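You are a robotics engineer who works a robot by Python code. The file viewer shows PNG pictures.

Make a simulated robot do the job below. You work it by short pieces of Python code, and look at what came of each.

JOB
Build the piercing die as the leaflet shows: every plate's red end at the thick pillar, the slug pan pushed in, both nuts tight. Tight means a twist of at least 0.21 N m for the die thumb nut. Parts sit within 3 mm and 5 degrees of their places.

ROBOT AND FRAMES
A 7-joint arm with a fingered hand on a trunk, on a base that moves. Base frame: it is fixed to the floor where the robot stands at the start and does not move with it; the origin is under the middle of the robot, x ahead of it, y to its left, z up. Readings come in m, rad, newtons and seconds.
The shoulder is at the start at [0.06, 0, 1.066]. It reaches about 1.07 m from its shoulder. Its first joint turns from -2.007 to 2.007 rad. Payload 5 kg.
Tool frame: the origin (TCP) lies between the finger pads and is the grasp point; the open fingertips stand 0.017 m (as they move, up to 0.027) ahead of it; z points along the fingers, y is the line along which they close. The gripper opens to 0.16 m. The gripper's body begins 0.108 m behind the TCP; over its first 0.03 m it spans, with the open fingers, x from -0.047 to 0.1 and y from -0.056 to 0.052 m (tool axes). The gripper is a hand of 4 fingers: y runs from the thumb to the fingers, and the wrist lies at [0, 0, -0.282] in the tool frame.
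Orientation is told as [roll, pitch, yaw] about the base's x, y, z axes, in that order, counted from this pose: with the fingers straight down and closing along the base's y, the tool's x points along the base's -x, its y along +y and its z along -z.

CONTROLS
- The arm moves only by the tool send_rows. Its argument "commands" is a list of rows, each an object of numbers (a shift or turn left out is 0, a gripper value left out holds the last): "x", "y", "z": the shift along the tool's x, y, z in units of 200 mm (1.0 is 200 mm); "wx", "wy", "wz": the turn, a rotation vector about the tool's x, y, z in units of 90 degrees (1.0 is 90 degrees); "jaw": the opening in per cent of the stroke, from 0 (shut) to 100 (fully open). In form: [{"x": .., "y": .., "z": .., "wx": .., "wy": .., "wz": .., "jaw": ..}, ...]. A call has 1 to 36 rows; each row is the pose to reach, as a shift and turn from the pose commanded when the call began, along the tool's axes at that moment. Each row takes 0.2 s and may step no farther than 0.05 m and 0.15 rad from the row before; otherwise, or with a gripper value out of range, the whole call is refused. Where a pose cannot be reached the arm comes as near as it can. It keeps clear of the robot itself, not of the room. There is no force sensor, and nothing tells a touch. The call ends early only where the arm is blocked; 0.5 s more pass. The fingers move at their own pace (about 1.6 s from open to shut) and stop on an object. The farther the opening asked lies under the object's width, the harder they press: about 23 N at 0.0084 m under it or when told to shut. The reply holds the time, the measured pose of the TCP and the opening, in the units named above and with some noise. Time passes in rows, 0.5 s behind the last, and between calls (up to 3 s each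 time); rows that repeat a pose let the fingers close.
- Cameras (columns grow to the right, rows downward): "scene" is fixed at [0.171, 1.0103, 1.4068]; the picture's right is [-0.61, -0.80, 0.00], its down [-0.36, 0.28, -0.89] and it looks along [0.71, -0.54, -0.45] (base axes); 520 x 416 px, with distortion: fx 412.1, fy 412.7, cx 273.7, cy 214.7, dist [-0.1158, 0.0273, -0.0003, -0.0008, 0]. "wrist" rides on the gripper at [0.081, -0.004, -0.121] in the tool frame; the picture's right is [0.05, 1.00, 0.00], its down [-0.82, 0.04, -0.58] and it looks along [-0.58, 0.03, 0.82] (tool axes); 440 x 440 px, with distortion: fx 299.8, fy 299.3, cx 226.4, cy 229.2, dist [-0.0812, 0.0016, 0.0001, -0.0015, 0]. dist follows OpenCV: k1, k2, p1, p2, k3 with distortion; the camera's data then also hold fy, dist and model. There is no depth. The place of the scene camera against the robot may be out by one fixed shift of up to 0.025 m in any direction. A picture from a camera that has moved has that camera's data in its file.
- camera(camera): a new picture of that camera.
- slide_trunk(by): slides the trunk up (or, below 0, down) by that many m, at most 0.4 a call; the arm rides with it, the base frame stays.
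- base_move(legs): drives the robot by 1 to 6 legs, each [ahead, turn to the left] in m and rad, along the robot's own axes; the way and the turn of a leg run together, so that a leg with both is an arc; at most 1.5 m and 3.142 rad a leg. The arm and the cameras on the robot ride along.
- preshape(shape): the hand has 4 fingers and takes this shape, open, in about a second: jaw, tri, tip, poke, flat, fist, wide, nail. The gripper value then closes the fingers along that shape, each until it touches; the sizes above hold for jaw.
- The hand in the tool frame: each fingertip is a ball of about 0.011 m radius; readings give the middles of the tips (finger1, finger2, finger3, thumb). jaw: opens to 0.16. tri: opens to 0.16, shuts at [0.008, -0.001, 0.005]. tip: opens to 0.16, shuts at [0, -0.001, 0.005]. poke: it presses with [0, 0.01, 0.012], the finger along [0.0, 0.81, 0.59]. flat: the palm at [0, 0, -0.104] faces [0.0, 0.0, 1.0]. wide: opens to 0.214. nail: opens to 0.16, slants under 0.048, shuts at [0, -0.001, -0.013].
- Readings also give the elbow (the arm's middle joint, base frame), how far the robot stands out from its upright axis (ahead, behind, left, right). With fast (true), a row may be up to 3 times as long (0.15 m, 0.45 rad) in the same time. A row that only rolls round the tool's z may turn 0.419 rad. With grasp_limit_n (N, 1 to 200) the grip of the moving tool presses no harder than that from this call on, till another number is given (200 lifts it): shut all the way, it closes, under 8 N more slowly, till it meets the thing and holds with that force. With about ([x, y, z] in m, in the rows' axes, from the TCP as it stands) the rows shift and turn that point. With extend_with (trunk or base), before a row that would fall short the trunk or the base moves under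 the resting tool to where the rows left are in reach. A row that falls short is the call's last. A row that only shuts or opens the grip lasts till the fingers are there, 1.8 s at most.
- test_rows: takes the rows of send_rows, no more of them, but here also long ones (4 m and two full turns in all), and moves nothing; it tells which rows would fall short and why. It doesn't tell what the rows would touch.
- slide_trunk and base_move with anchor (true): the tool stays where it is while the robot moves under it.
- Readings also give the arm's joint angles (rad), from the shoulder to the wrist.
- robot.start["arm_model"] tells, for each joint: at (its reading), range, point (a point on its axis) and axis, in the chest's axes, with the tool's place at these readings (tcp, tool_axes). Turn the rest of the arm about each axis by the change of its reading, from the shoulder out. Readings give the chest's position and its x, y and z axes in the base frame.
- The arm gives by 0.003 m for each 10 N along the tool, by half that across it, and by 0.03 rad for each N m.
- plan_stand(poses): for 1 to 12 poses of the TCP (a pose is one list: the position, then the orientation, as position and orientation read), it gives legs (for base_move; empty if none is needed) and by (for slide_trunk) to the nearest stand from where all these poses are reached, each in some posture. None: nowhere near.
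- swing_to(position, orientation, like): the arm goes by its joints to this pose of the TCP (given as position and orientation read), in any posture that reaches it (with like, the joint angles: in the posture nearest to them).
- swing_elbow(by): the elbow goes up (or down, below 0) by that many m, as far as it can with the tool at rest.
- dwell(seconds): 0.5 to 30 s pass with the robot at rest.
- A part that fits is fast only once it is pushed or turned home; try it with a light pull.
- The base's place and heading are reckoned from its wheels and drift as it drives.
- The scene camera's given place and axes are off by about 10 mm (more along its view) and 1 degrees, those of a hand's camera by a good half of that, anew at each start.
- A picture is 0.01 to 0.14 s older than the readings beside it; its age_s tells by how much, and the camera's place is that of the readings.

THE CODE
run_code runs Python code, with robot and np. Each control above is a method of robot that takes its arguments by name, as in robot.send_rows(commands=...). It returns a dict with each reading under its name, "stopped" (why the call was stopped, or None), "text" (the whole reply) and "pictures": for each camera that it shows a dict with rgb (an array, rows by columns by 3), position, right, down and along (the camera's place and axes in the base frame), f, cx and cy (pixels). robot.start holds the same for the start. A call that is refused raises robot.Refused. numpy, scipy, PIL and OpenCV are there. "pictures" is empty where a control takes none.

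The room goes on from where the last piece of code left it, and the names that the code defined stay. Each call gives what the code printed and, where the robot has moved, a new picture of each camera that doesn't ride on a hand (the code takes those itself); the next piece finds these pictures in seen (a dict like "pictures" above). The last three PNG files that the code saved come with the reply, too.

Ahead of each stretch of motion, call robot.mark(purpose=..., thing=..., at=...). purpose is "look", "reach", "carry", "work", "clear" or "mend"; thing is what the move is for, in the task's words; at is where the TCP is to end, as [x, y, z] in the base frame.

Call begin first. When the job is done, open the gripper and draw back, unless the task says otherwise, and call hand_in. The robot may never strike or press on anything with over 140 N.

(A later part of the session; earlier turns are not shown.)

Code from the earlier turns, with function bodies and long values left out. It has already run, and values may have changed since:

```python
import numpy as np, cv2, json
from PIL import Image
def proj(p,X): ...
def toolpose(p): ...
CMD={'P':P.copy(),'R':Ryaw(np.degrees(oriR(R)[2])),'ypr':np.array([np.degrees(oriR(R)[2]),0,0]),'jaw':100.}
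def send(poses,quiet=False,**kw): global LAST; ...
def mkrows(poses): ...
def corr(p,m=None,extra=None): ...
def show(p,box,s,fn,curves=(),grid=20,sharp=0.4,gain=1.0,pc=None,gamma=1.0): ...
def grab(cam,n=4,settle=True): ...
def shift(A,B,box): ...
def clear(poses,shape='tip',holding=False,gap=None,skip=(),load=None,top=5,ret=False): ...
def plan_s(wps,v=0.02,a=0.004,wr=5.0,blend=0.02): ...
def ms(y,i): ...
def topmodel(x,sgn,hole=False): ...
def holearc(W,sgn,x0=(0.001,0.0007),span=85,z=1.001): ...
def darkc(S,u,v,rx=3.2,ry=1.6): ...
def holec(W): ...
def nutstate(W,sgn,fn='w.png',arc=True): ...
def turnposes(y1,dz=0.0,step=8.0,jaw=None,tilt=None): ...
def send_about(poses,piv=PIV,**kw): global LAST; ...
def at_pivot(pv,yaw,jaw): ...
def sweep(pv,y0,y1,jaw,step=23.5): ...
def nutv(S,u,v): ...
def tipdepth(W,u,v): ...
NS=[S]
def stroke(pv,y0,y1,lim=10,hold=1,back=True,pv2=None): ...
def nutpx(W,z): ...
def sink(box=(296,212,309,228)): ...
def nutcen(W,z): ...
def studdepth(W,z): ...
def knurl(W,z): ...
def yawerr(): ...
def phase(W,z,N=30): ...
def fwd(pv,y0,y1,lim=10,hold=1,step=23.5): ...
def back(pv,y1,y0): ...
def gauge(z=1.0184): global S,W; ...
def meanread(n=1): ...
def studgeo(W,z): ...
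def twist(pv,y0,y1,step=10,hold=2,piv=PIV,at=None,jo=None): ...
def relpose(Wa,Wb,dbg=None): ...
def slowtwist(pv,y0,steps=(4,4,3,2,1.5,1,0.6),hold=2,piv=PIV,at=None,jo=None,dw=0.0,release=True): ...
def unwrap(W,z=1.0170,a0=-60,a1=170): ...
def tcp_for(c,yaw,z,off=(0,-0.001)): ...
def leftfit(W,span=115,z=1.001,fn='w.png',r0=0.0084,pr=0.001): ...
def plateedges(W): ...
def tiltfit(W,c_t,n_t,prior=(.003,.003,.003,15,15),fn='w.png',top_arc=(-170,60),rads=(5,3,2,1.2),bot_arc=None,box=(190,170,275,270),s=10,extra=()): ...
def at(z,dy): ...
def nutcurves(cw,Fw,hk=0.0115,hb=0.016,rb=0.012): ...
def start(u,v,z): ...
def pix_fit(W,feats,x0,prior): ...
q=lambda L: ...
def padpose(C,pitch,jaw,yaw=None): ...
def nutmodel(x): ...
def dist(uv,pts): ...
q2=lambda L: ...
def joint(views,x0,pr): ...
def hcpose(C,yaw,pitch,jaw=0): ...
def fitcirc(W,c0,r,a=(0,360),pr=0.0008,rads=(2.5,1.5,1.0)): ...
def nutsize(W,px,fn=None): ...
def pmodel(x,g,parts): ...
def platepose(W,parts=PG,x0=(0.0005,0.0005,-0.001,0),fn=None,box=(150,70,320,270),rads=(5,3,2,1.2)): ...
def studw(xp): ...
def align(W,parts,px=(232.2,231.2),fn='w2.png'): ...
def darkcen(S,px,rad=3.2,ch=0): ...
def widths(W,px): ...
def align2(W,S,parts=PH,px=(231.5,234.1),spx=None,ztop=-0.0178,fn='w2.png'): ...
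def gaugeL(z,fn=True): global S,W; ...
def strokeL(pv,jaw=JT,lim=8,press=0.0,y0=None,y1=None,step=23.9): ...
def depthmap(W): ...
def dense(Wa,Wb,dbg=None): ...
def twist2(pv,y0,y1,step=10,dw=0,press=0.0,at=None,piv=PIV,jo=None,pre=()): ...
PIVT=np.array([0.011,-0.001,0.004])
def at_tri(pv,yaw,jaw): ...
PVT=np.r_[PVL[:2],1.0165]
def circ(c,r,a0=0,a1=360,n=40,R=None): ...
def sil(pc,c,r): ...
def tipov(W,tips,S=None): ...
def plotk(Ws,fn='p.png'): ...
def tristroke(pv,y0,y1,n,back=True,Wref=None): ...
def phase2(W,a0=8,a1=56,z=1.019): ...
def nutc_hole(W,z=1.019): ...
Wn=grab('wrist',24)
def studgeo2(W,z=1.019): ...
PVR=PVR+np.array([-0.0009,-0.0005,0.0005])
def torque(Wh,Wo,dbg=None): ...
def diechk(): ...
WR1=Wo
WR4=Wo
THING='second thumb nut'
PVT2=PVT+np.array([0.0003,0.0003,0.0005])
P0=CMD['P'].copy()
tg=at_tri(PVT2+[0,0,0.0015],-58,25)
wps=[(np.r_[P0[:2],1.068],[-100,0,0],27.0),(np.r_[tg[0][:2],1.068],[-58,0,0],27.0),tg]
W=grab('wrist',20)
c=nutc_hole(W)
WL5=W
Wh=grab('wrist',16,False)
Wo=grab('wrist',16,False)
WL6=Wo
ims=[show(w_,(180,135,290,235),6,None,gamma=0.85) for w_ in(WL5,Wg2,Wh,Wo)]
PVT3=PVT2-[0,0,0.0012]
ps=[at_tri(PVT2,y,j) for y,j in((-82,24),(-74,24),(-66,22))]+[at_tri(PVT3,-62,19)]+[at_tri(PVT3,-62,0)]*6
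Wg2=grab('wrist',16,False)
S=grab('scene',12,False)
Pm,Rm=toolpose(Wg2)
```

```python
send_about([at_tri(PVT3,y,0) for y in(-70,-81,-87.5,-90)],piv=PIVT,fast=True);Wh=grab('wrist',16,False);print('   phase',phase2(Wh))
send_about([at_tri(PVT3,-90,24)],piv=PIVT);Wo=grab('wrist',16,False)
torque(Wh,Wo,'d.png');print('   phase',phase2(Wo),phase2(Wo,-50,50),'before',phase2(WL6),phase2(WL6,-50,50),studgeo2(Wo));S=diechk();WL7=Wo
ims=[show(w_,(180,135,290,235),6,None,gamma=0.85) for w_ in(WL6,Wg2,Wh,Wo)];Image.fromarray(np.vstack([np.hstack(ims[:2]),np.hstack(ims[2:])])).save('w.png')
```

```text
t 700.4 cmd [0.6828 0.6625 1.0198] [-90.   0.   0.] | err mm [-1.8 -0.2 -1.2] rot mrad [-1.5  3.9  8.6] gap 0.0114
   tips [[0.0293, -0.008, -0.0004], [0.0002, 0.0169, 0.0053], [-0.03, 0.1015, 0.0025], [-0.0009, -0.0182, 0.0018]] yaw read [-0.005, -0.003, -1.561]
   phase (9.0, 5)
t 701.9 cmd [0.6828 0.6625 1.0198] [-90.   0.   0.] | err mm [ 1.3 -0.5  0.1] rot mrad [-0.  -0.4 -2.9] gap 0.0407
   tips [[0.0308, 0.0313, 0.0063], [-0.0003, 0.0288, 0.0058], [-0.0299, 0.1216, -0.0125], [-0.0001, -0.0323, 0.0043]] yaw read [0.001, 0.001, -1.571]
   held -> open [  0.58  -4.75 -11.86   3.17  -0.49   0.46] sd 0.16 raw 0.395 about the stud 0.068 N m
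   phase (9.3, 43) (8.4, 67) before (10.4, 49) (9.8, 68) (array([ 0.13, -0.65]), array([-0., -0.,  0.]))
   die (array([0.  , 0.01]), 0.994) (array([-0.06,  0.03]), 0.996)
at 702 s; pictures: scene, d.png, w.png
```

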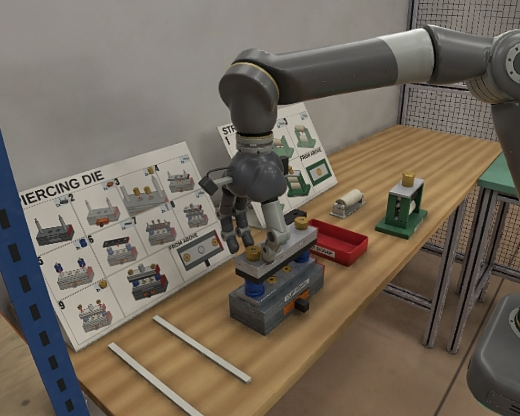

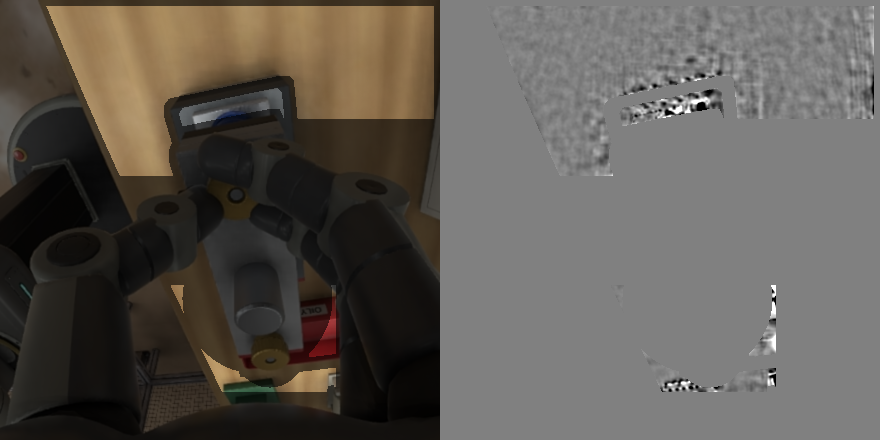

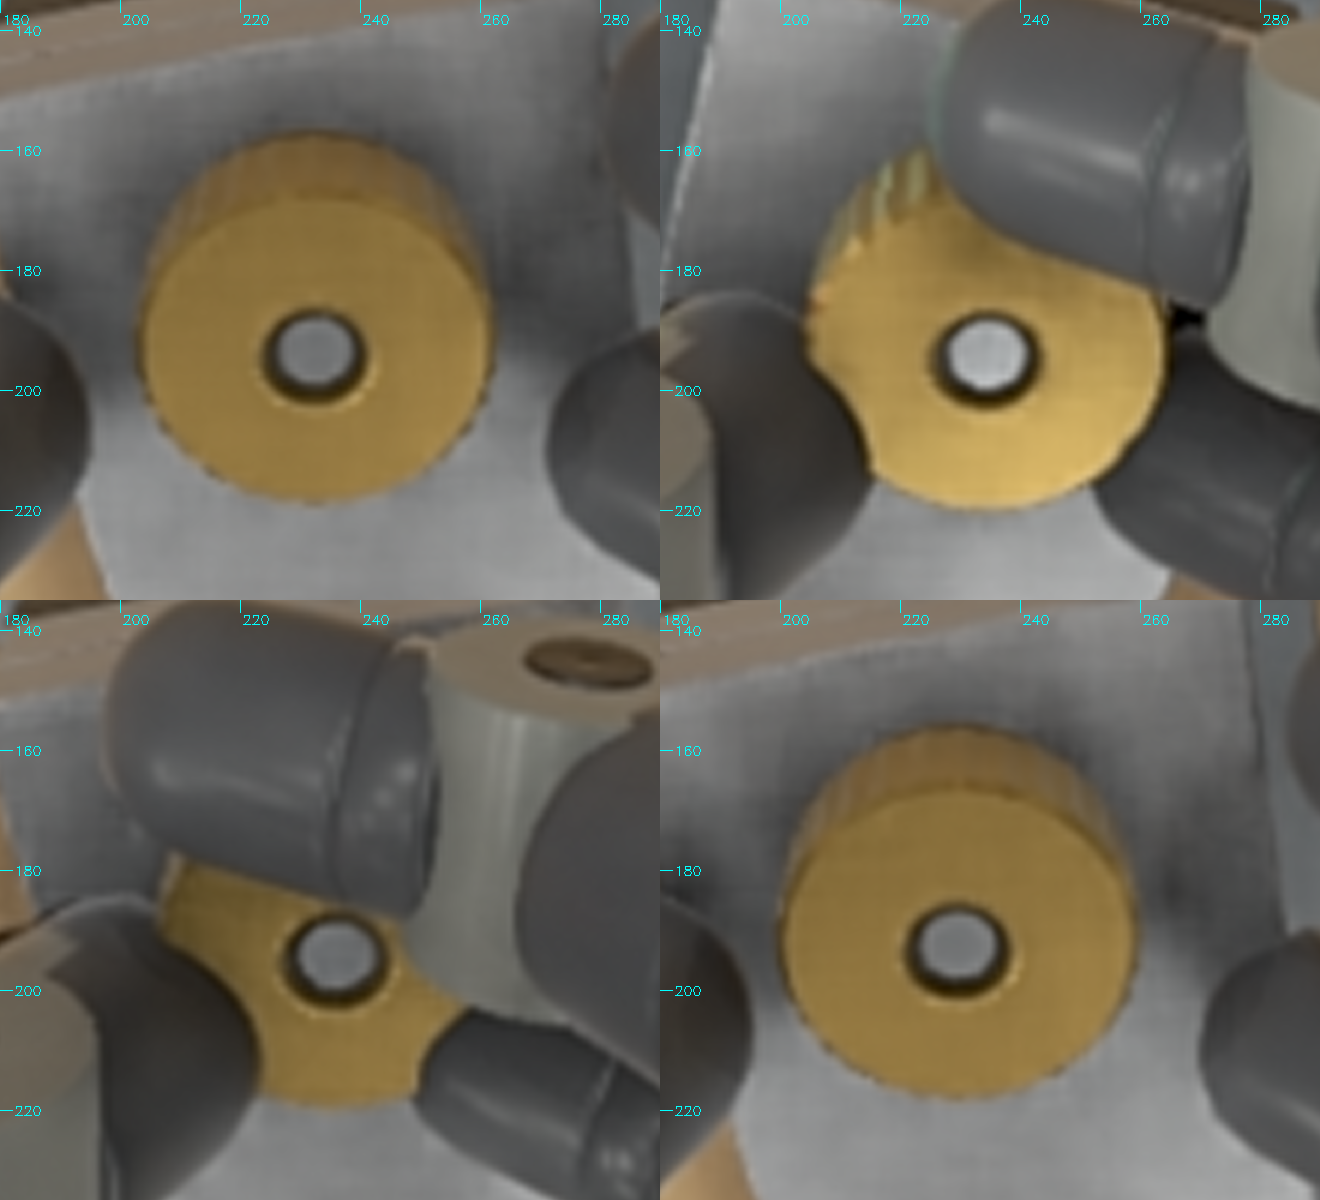

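```python
THING='first thumb nut';STUD=(0.0004,-0.0728)
PIVT=np.array([0.0125,-0.001,0.004]);PVR3=PVR-[0,0,0.0005]
P0=CMD['P'].copy();tg=at_tri(PVR3+[0,0,0.001],-60,24)
wps=[(np.r_[P0[:2],1.068],[-90,0,0],27.0),(np.r_[tg[0][:2],1.068],[-60,0,0],27.0),tg]
ps=plan_s(wps,v=0.028,a=0.008,blend=0.018)
clear(ps,'tri',top=6)
robot.mark(purpose='reach',thing=THING,at=[float(v) for v in tg[0]])
send(ps)
W=grab('wrist',20);Pm,Rm=toolpose(W);c=nutc_hole(W);WR5=W
print('nut in tool',Rm.T@(c-Pm),c,proj(corr(W),c[None]),studgeo2(W),phase2(W),phase2(W,-50,50))
show(W,(130,110,330,310),5,'w.png',gamma=0.85)
```

```text
clear: [('top', 4, 'f1', 10), ('nut2', 6, 'thumb', 0), ('nut1', 6, 'thumb', 10), ('pilR', 13, 'thumb', 10), ('pilL', 16, 'thumb', 0), ('shank', 21, 'f2', 4)] rows 11
t 704.6 cmd [0.7259 0.5191 1.0215] [-60.   0.   0.] | err mm [-1.3 -2.1  0.8] rot mrad [-6.5  0.7 -1.7] gap 0.0367
   q [0.379, 0.232, 0.771, 1.634, -0.646, 1.607, -0.333] tips [[0.0293, 0.0289, 0.0071], [0.0006, 0.0304, 0.0072], [-0.0304, 0.1204, -0.0123], [0.0, -0.0314, 0.0037]] read-cam [ 2.1 -1.   0.2]
nut in tool [0.0146 0.0013 0.0032] [0.7184 0.5303 1.019 ] [[237.7527 185.557 ]] (array([ 0.14, -0.6 ]), array([-0.    ,  0.0002,  0.    ])) (8.0, 88) (7.3, 170)
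at 705 s; pictures: scene, w.png
```

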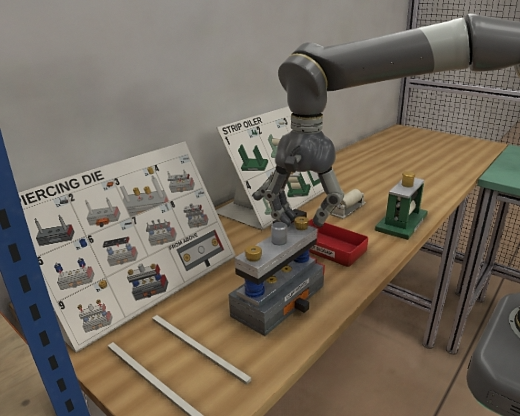

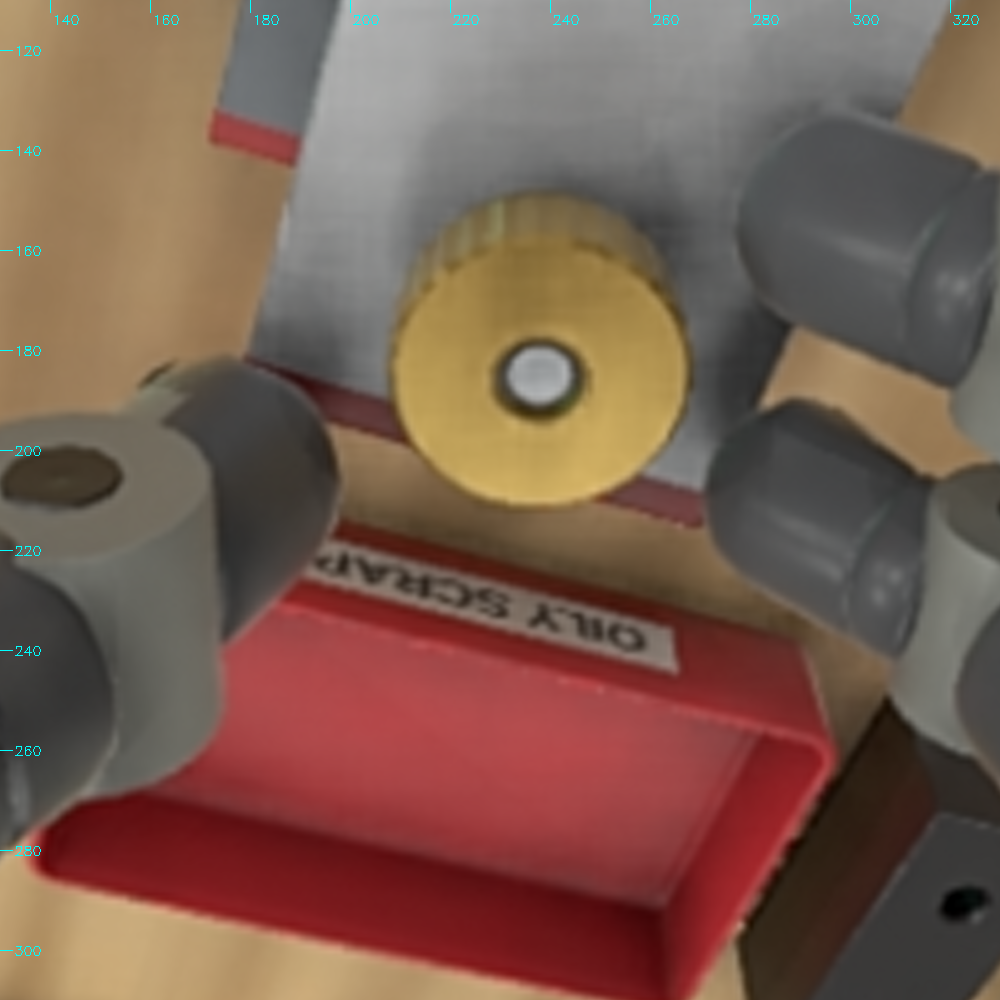

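```python
PVR3=np.array([0.7188,0.5298,1.0165])
robot.mark(purpose='work',thing=THING,at=[float(v) for v in at_tri(PVR3,-100,0)[0]])
ps=[at_tri(PVR3,-60,18),at_tri(PVR3,-60,0),at_tri(PVR3,-60,0)]+[at_tri(PVR3,y,0) for y in(-63,-68,-76,-84,-92,-100)]
send_about(ps,piv=PIVT,grasp_limit_n=200);Wh=grab('wrist',16,False);print('   phase',phase2(Wh))
send_about([at_tri(PVR3,-100,26)],piv=PIVT);Wo=grab('wrist',16,False)
torque(Wh,Wo,'d.png');print('   phase',phase2(Wo),phase2(Wo,-50,50),'before',phase2(WR4),phase2(WR4,-50,50),studgeo2(Wo));S=diechk();WR6=Wo
ims=[show(w_,(180,135,290,235),6,None,gamma=0.85) for w_ in(WR4,WR5,Wh,Wo)];Image.fromarray(np.vstack([np.hstack(ims[:2]),np.hstack(ims[2:])])).save('w.png')
```

```text
t 707.5 cmd [0.7176 0.5173 1.0205] [-100.    0.    0.] | err mm [ 0.3 -6.7 -1.4] rot mrad [-3.   3.3 -3.8] gap 0.0133
   tips [[0.0306, 0.0164, 0.0066], [0.0003, 0.0107, 0.0041], [-0.0301, 0.0991, 0.0031], [0.0, -0.0164, 0.0022]] yaw read [-0.002, -0.002, -1.748]
   phase (7.0, 49)
t 708.8 cmd [0.7176 0.5173 1.0205] [-100.    0.    0.] | err mm [-0.3 -2.8 -0.3] rot mrad [ 0.8  3.5 -2.9] gap 0.0427
   tips [[0.0303, 0.0321, 0.0062], [0.0004, 0.03, 0.0057], [-0.0296, 0.1246, -0.0153], [0.0, -0.0348, 0.0036]] yaw read [-0.004, -0.001, -1.748]
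   held -> open [ 3.35  3.92  1.29 -0.02  4.7   0.79] sd 0.14 raw -0.043 about the stud 0.02 N m
   phase (5.7, 45) (3.8, 74) before (6.1, 36) (4.2, 62) (array([ 0.25, -0.69]), array([-0.    ,  0.0001,  0.    ]))
   die (array([0.04, 0.02]), 0.995) (array([-0.02,  0.01]), 0.998)
at 709 s; pictures: scene, d.png, w.png
```

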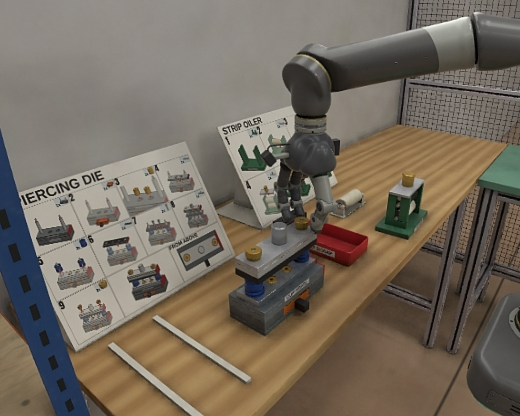

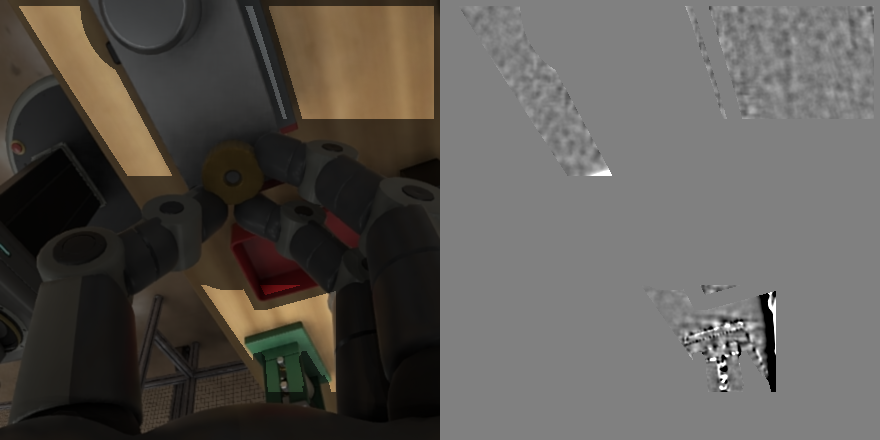

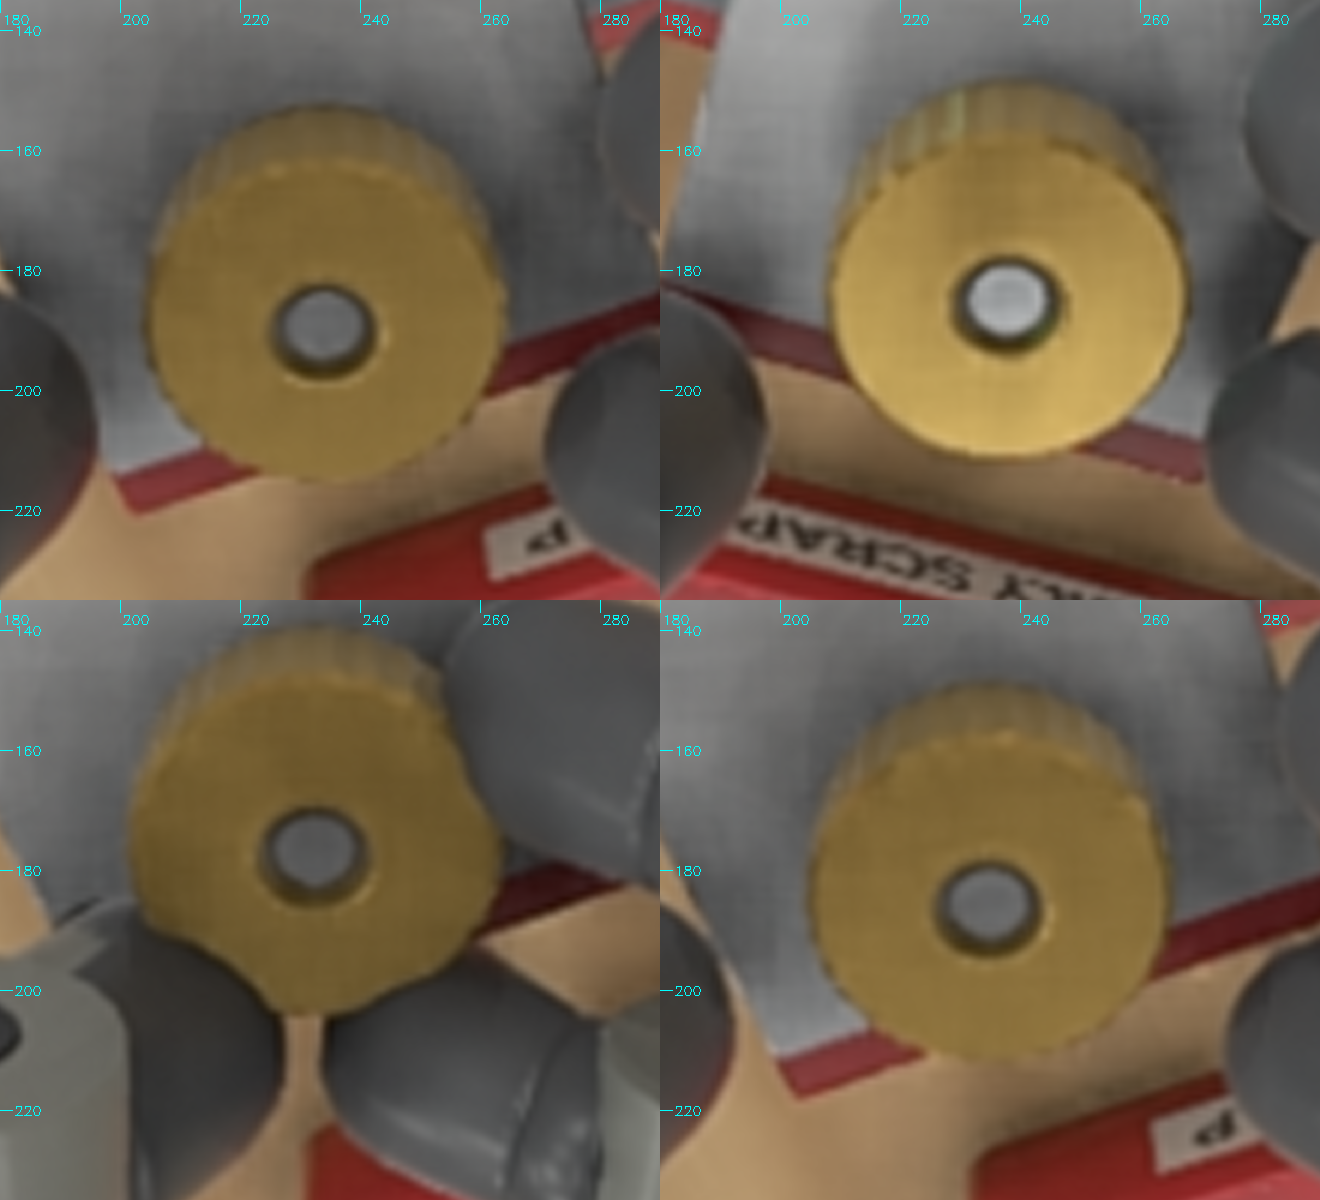

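```python
PIVT=np.array([0.011,-0.001,0.004]);PVR4=np.array([0.7188,0.5297,1.0165])
def pens(W,r):
    Pm,Rm=toolpose(W);pc=corr(W);c=nutc_hole(W);n=Rm.T@(c-Pm);T=np.array(r['fingertips'])
    print('   nut px',np.round(proj(pc,c[None])[0],1),'in tool',n,'pads in by mm',np.round([(rr-np.linalg.norm(T[i,:2]-n[:2]))*1000 for i,rr in((0,.026),(1,.026),(3,.028))],1),'phase',phase2(W))
robot.mark(purpose='work',thing=THING,at=[float(v) for v in at_tri(PVR4,-66,0)[0]])
ps=[at_tri(PVR4,y,24) for y in(-92.5,-84.5,-76.5,-68.5,-61,-56)]+[at_tri(PVR4,-56,0)]*2+[at_tri(PVR4,y,0) for y in(-58,-60,-62,-64,-66)]
r=send_about(ps,piv=PIVT,grasp_limit_n=200);Wa=grab('wrist',16,False);pens(Wa,r)
show(Wa,(130,110,330,310),5,'w.png',gamma=0.85)
```

```text
t 712.9 cmd [0.7242 0.5201 1.0205] [-66.   0.   0.] | err mm [-0.8  0.3 -1. ] rot mrad [1.4 2.2 2.7] gap 0.0117
   tips [[0.0297, 0.0012, 0.0035], [-0.0005, 0.0183, 0.005], [-0.03, 0.1037, 0.0006], [0.0001, -0.0182, 0.0026]] yaw read [-0.001, 0.004, -1.149]
   nut px [235.7 193.5] in tool [0.0116 0.0005 0.0005] pads in by mm [7.9 4.4 6.1] phase (7.2, 87)
at 713 s; pictures: scene, w.png
```

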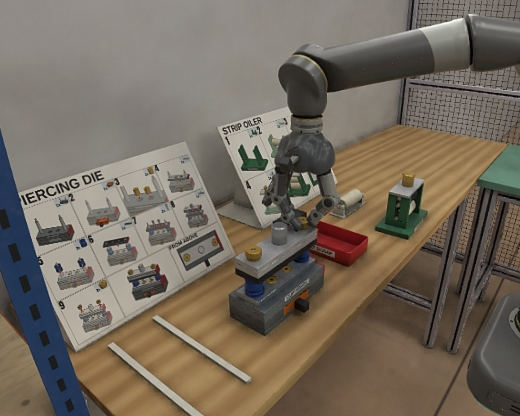

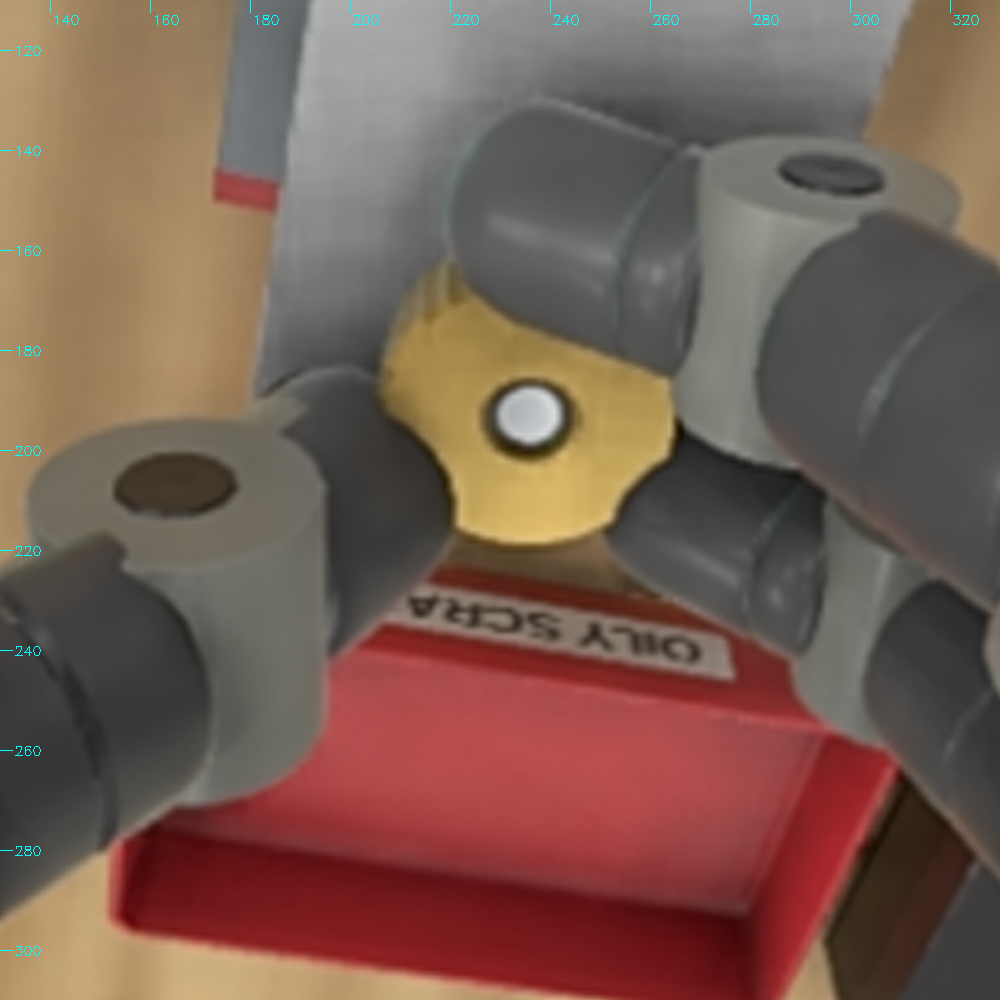

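```python
PIVT=np.array([0.0122,-0.001,0.004])
robot.mark(purpose='work',thing=THING,at=[float(v) for v in at_tri(PVR4,-86,0)[0]])
r=send_about([at_tri(PVR4,y,0) for y in(-74,-82,-86)],piv=PIVT);Wb=grab('wrist',16,False);pens(Wb,r)
print(dense2(Wa,Wb)[0],'commanded',np.radians(-20)*1000)
show(Wb,(130,110,330,310),5,'w.png',gamma=0.85)
```

```text
t 714.0 cmd [0.7206 0.5176 1.0205] [-86.   0.   0.] | err mm [-2.2 -3.4  1.1] rot mrad [ 4.8 -0.6 -3.3] gap 0.007
   tips [[0.0301, -0.0141, -0.0038], [0.0003, 0.0151, 0.0054], [-0.0298, 0.095, 0.0049], [-0.0004, -0.0128, 0.0012]] yaw read [0.002, 0.006, -1.505]
   nut px [230.9 176.8] in tool [ 0.0193 -0.0023  0.0027] pads in by mm [10.   0.2  5.7] phase (10.9, 1)
   from the readings [   3.08   -1.57 -355.03   -4.99   -6.17    2.1 ]
[   1.49    3.42 -356.94   -4.49   -5.04    1.96] commanded -349.0658503988659
at 714 s; pictures: scene, w.png
```

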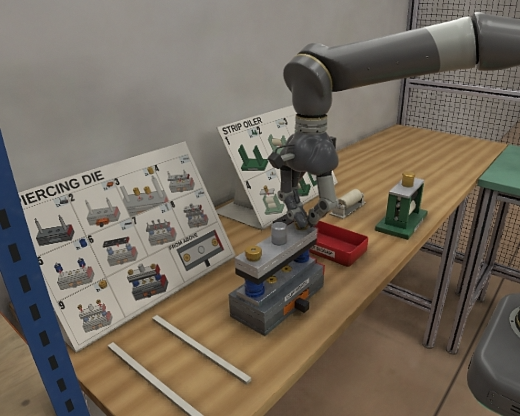

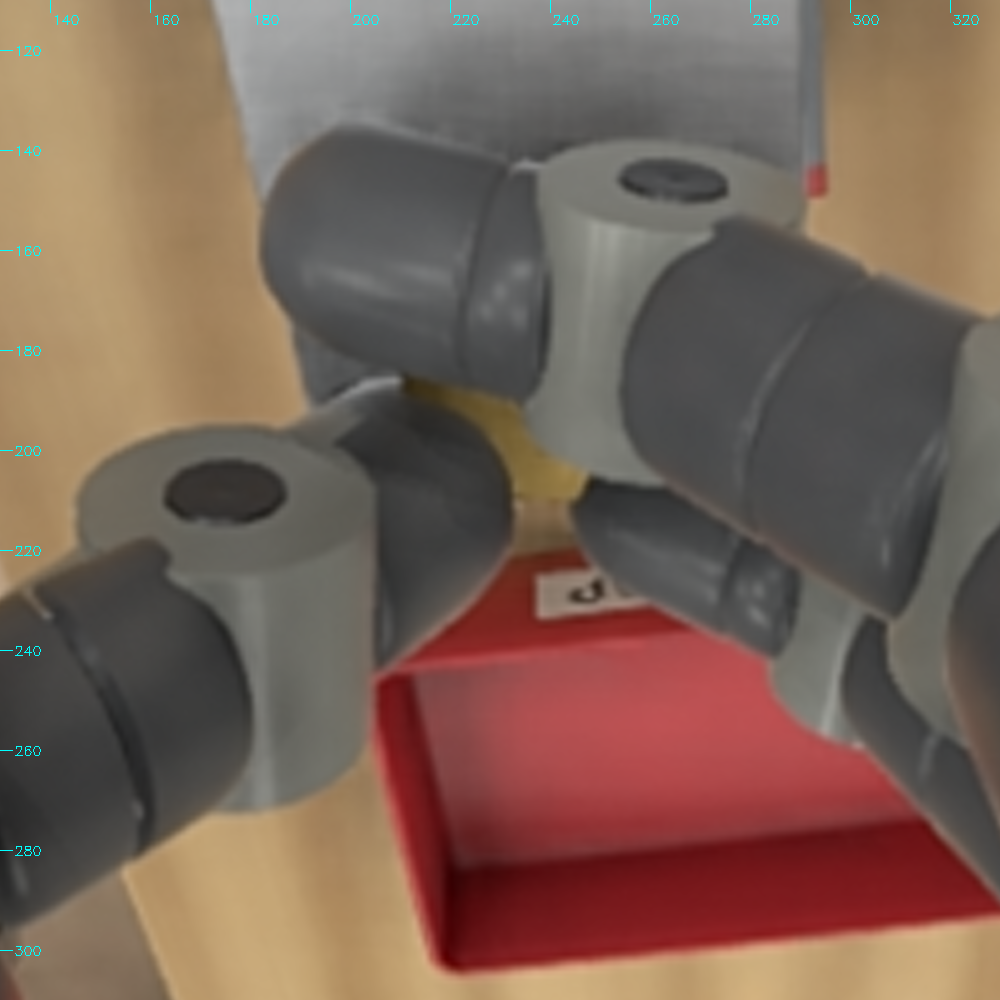

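```python
PIVT=np.array([0.009,-0.001,0.004])
robot.mark(purpose='clear',thing=THING,at=[float(v) for v in at_tri(PVR4,-86,26)[0]])
r=send([at_tri(PVR4,-86,12),at_tri(PVR4,-86,26),at_tri(PVR4,-86,26),at_tri(PVR4,-86,26)])
Wo=grab('wrist',20);WR7=Wo
print('   phase',phase2(Wo),phase2(Wo,-50,50),'before',phase2(WR6),phase2(WR6,-50,50),'at -90, earlier',phase2(WR1),phase2(WR1,-50,50),studgeo2(Wo));S=diechk()
show(Wo,(130,110,330,310),5,'w.png',gamma=0.85)
```

```text
t 716.1 cmd [0.7204 0.5208 1.0205] [-86.   0.   0.] | err mm [-0.7 -0.6 -1.5] rot mrad [ 2.2  0.  -2.6] gap 0.0416
   q [0.337, 0.206, 0.721, 1.656, -0.606, 1.585, 0.119] tips [[0.0292, 0.0324, 0.0051], [0.0004, 0.0315, 0.0067], [-0.0299, 0.1241, -0.0147], [-0.0007, -0.034, 0.004]] read-cam [ 1.  -1.   1.3]
   phase (3.3, 58) (2.8, 66) before (5.7, 45) (3.8, 74) at -90, earlier (7.9, 53) (6.1, 50) (array([ 0.37, -0.62]), array([-0.    ,  0.0001,  0.    ]))
   die (array([0.05, 0.04]), 0.995) (array([-0.03,  0.05]), 0.997)
at 716 s; pictures: scene, w.png
```

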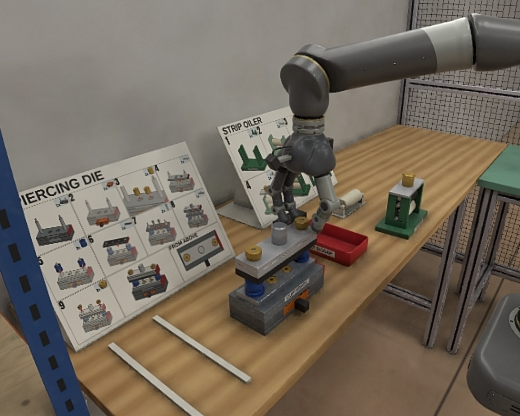

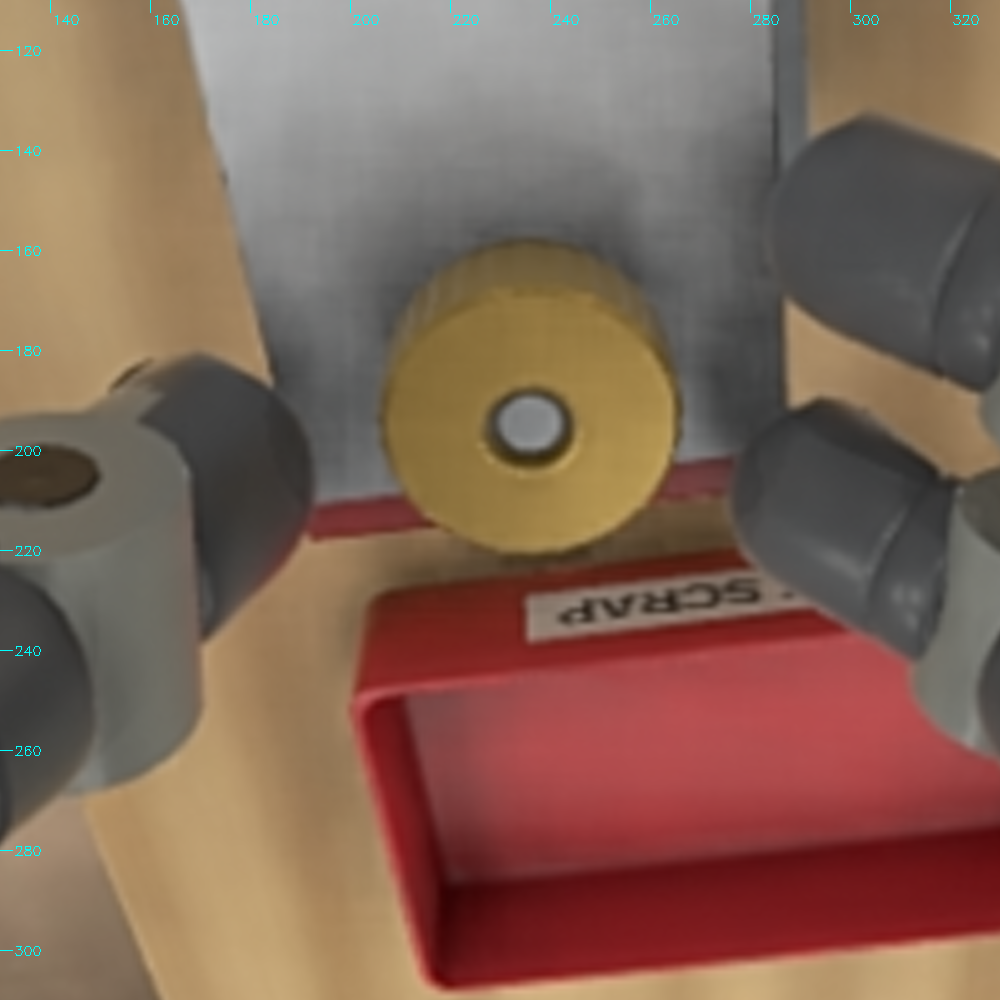

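```python
P0=CMD['P'].copy();end=np.array([0.60,0.50,1.19])
wps=[(P0+[0,0,0.06],[-86,0,0],32.0),(end,[-80,0,0],100.0)]
ps=plan_s(wps,v=0.03,a=0.008,blend=0.03)
clear(ps,'tri',top=5)
print(robot.test_rows(commands=mkrows(ps))['text'][:300])
robot.mark(purpose='clear',thing='piercing die',at=[float(v) for v in end])
send(ps)
r=robot.dwell(seconds=1.0);print(r['finger_gap'])
SF=grab('scene',24,False);WF=grab('wrist',12,False)
show(SF,(200,190,380,350),6,'s.png',gamma=0.85);show(WF,(0,0,440,440),2,'w.png',gamma=0.85)
show(SF,(0,100,520,416),2,'a.png',gamma=0.85,grid=40)
print('die',shift(NS[0],SF,(228,290,300,335)),shift(NS[0],SF,(296,280,326,315)))
```

```text
clear: [('nut1', 8, 'thumb', 0), ('top', 10, 'f2', 0), ('pilR', 14, 'thumb', 0), ('black', 33, 'f2', 0), ('punchR', 42, 'f1', 0)] rows 11
every row is in reach
fingertips at the last pose, as now bent (base frame): [[0.628, 0.534, 1.184], [0.633, 0.505, 1.183], [0.73, 0.491, 1.205], [0.568, 0.493, 1.186]]
t 718.8 cmd [0.6  0.5  1.19] [-80.   0.   0.] | err mm [0.9 1.6 1.3] rot mrad [1.1 0.8 1.4] gap 0.1441
   q [0.356, -0.127, 0.661, 1.513, -0.663, 2.149, -0.356] tips [[0.03, 0.0839, 0.0064], [0.0, 0.0868, 0.0071], [-0.0299, 0.1241, -0.0147], [-0.0001, -0.0892, 0.0041]] read-cam [ 0.3 -0.5  1. ]
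0.1594
die (array([ 0.05, -0.02]), 0.989) (array([-0.12, -0.01]), 0.993)
at 720 s; pictures: scene, s.png, w.png, a.png
```

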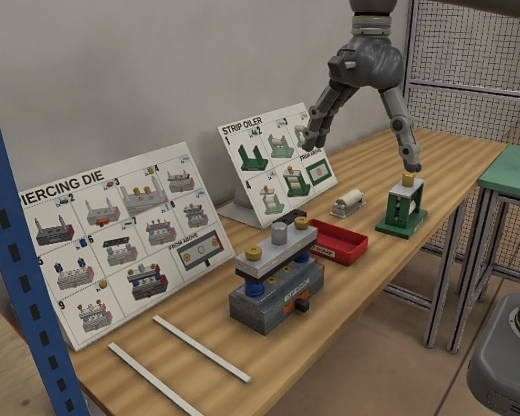

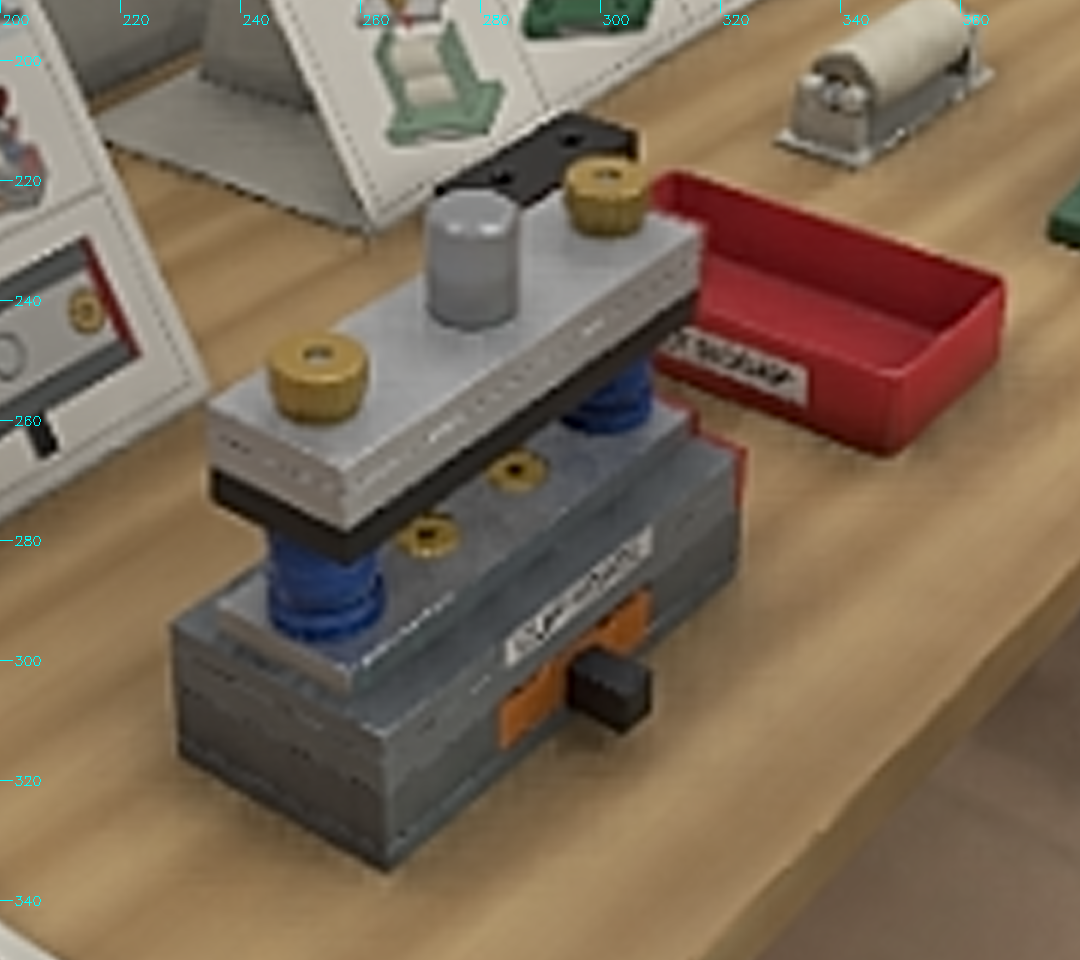

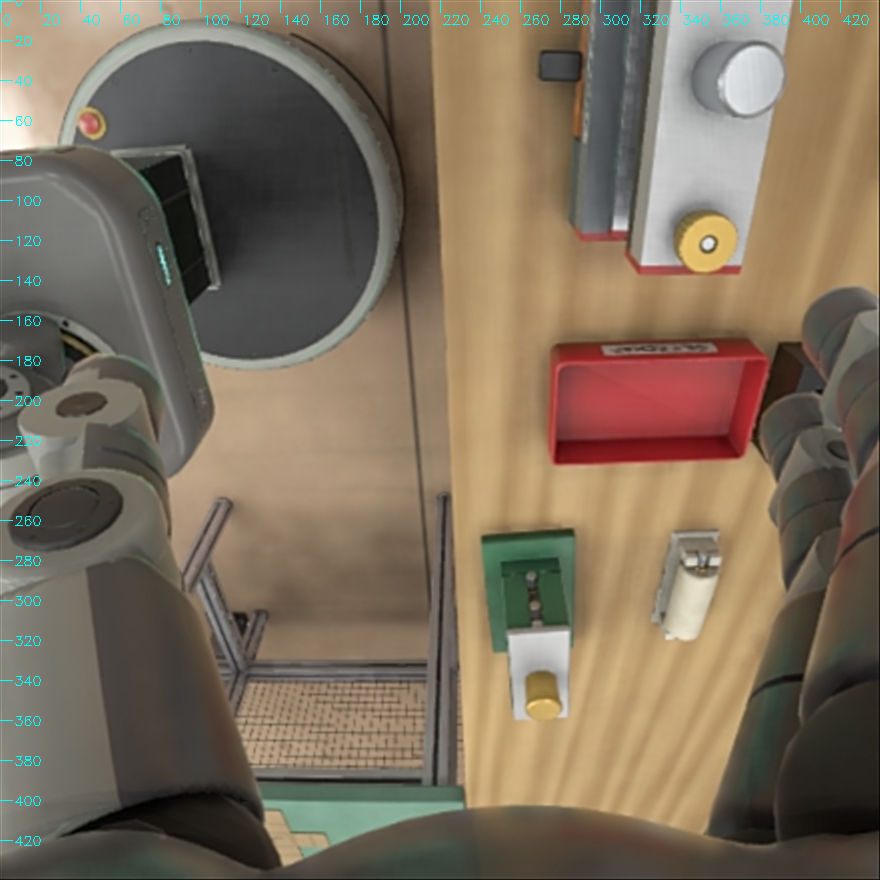

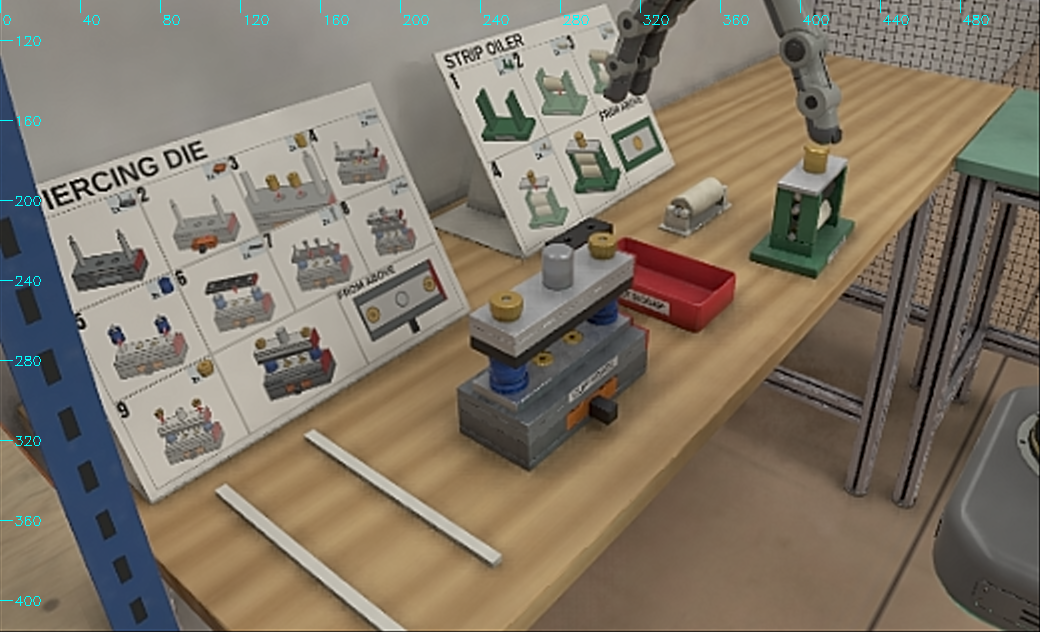

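```python
S0=robot.start['pictures']['scene']
for n_,b in dict(bin=(332,232,368,266),oiler=(374,172,430,240),cradle=(328,186,368,220),leaflet1=(30,160,200,200),leaflet2=(222,110,290,170),batten1=(150,312,200,345),batten2=(105,340,160,380)).items():
    try: print(n_,shift(dict(rgb=np.array(S0['rgb'],float)),SF,b))
    except Exception as e: print(n_,'no fit')
Image.fromarray(np.vstack([show(dict(SF,rgb=np.array(S0['rgb'],float)),(80,160,460,416),3,None,grid=40,gamma=0.85),show(SF,(80,160,460,416),3,None,grid=40,gamma=0.85)])).save('a.png')
```

```text
bin (array([-0.32,  0.66]), 0.871)
oiler (array([ 0.18, -0.19]), 0.9)
cradle (array([ 0.13, -0.13]), 0.889)
leaflet1 (array([ 0.04, -0.02]), 0.996)
leaflet2 (array([ 0.04, -0.01]), 0.997)
batten1 (array([0.29, 0.18]), 0.975)
batten2 (array([ 0.04, -0.02]), 0.999)
at 720 s; pictures: a.png
```

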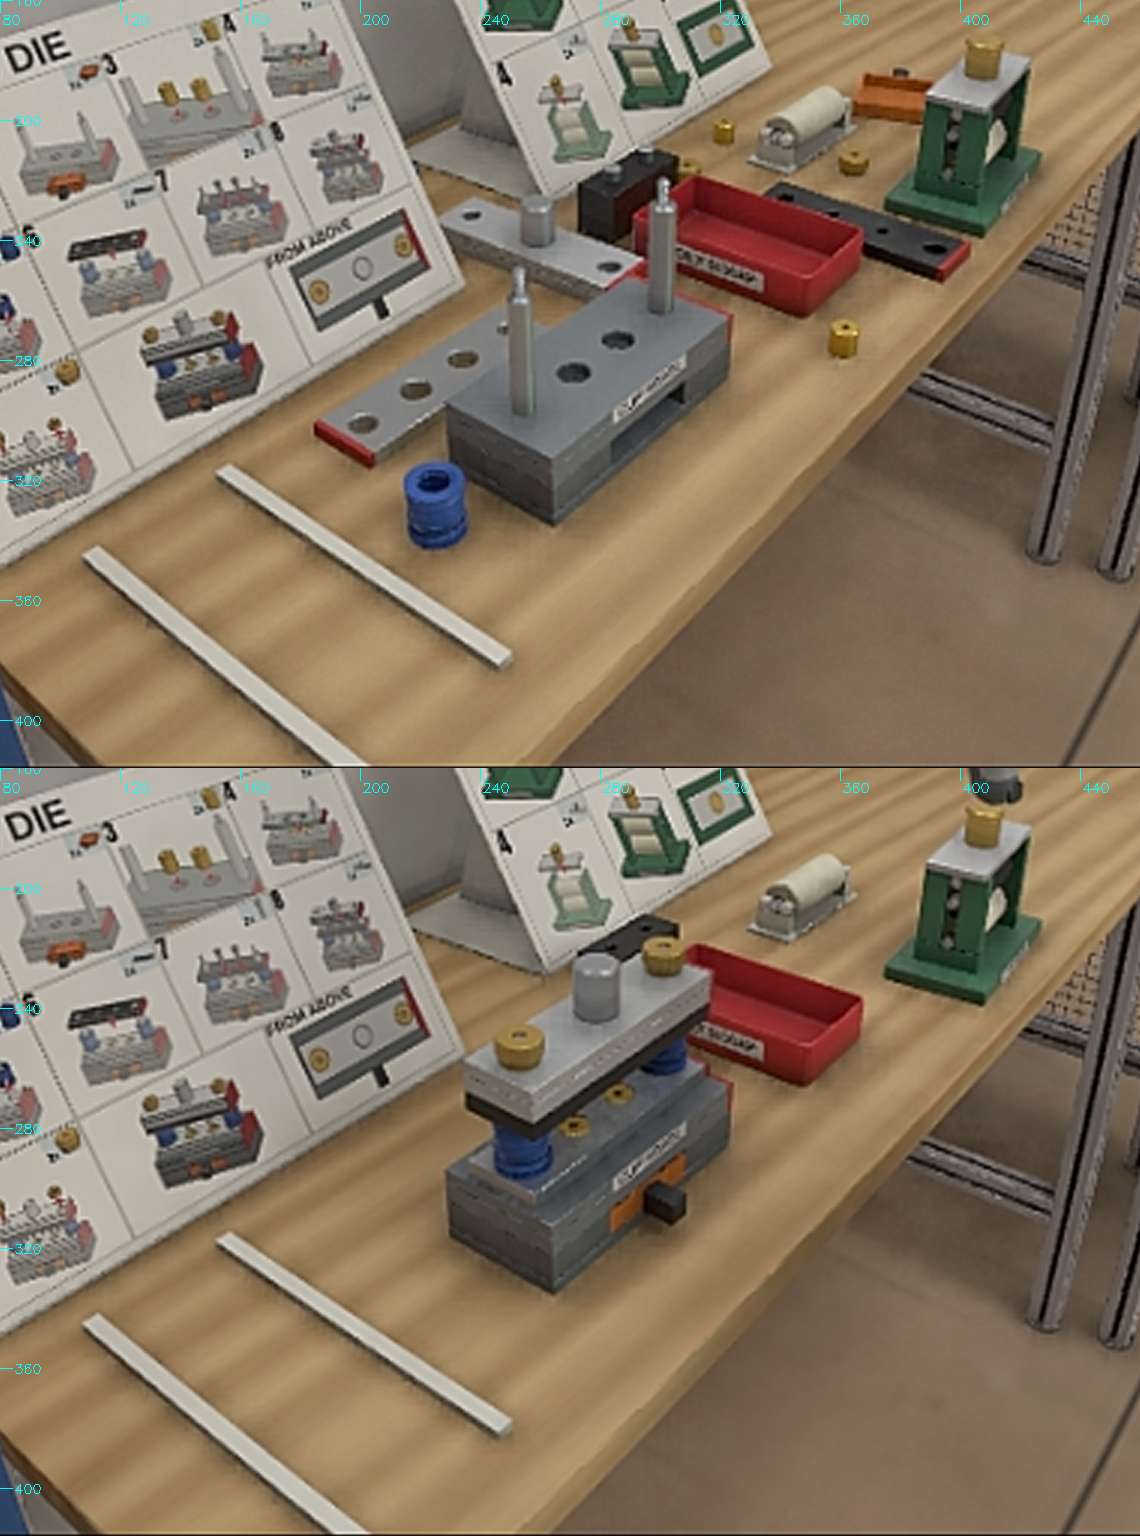

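Request:
hand_in()

```text
Handed in.
```

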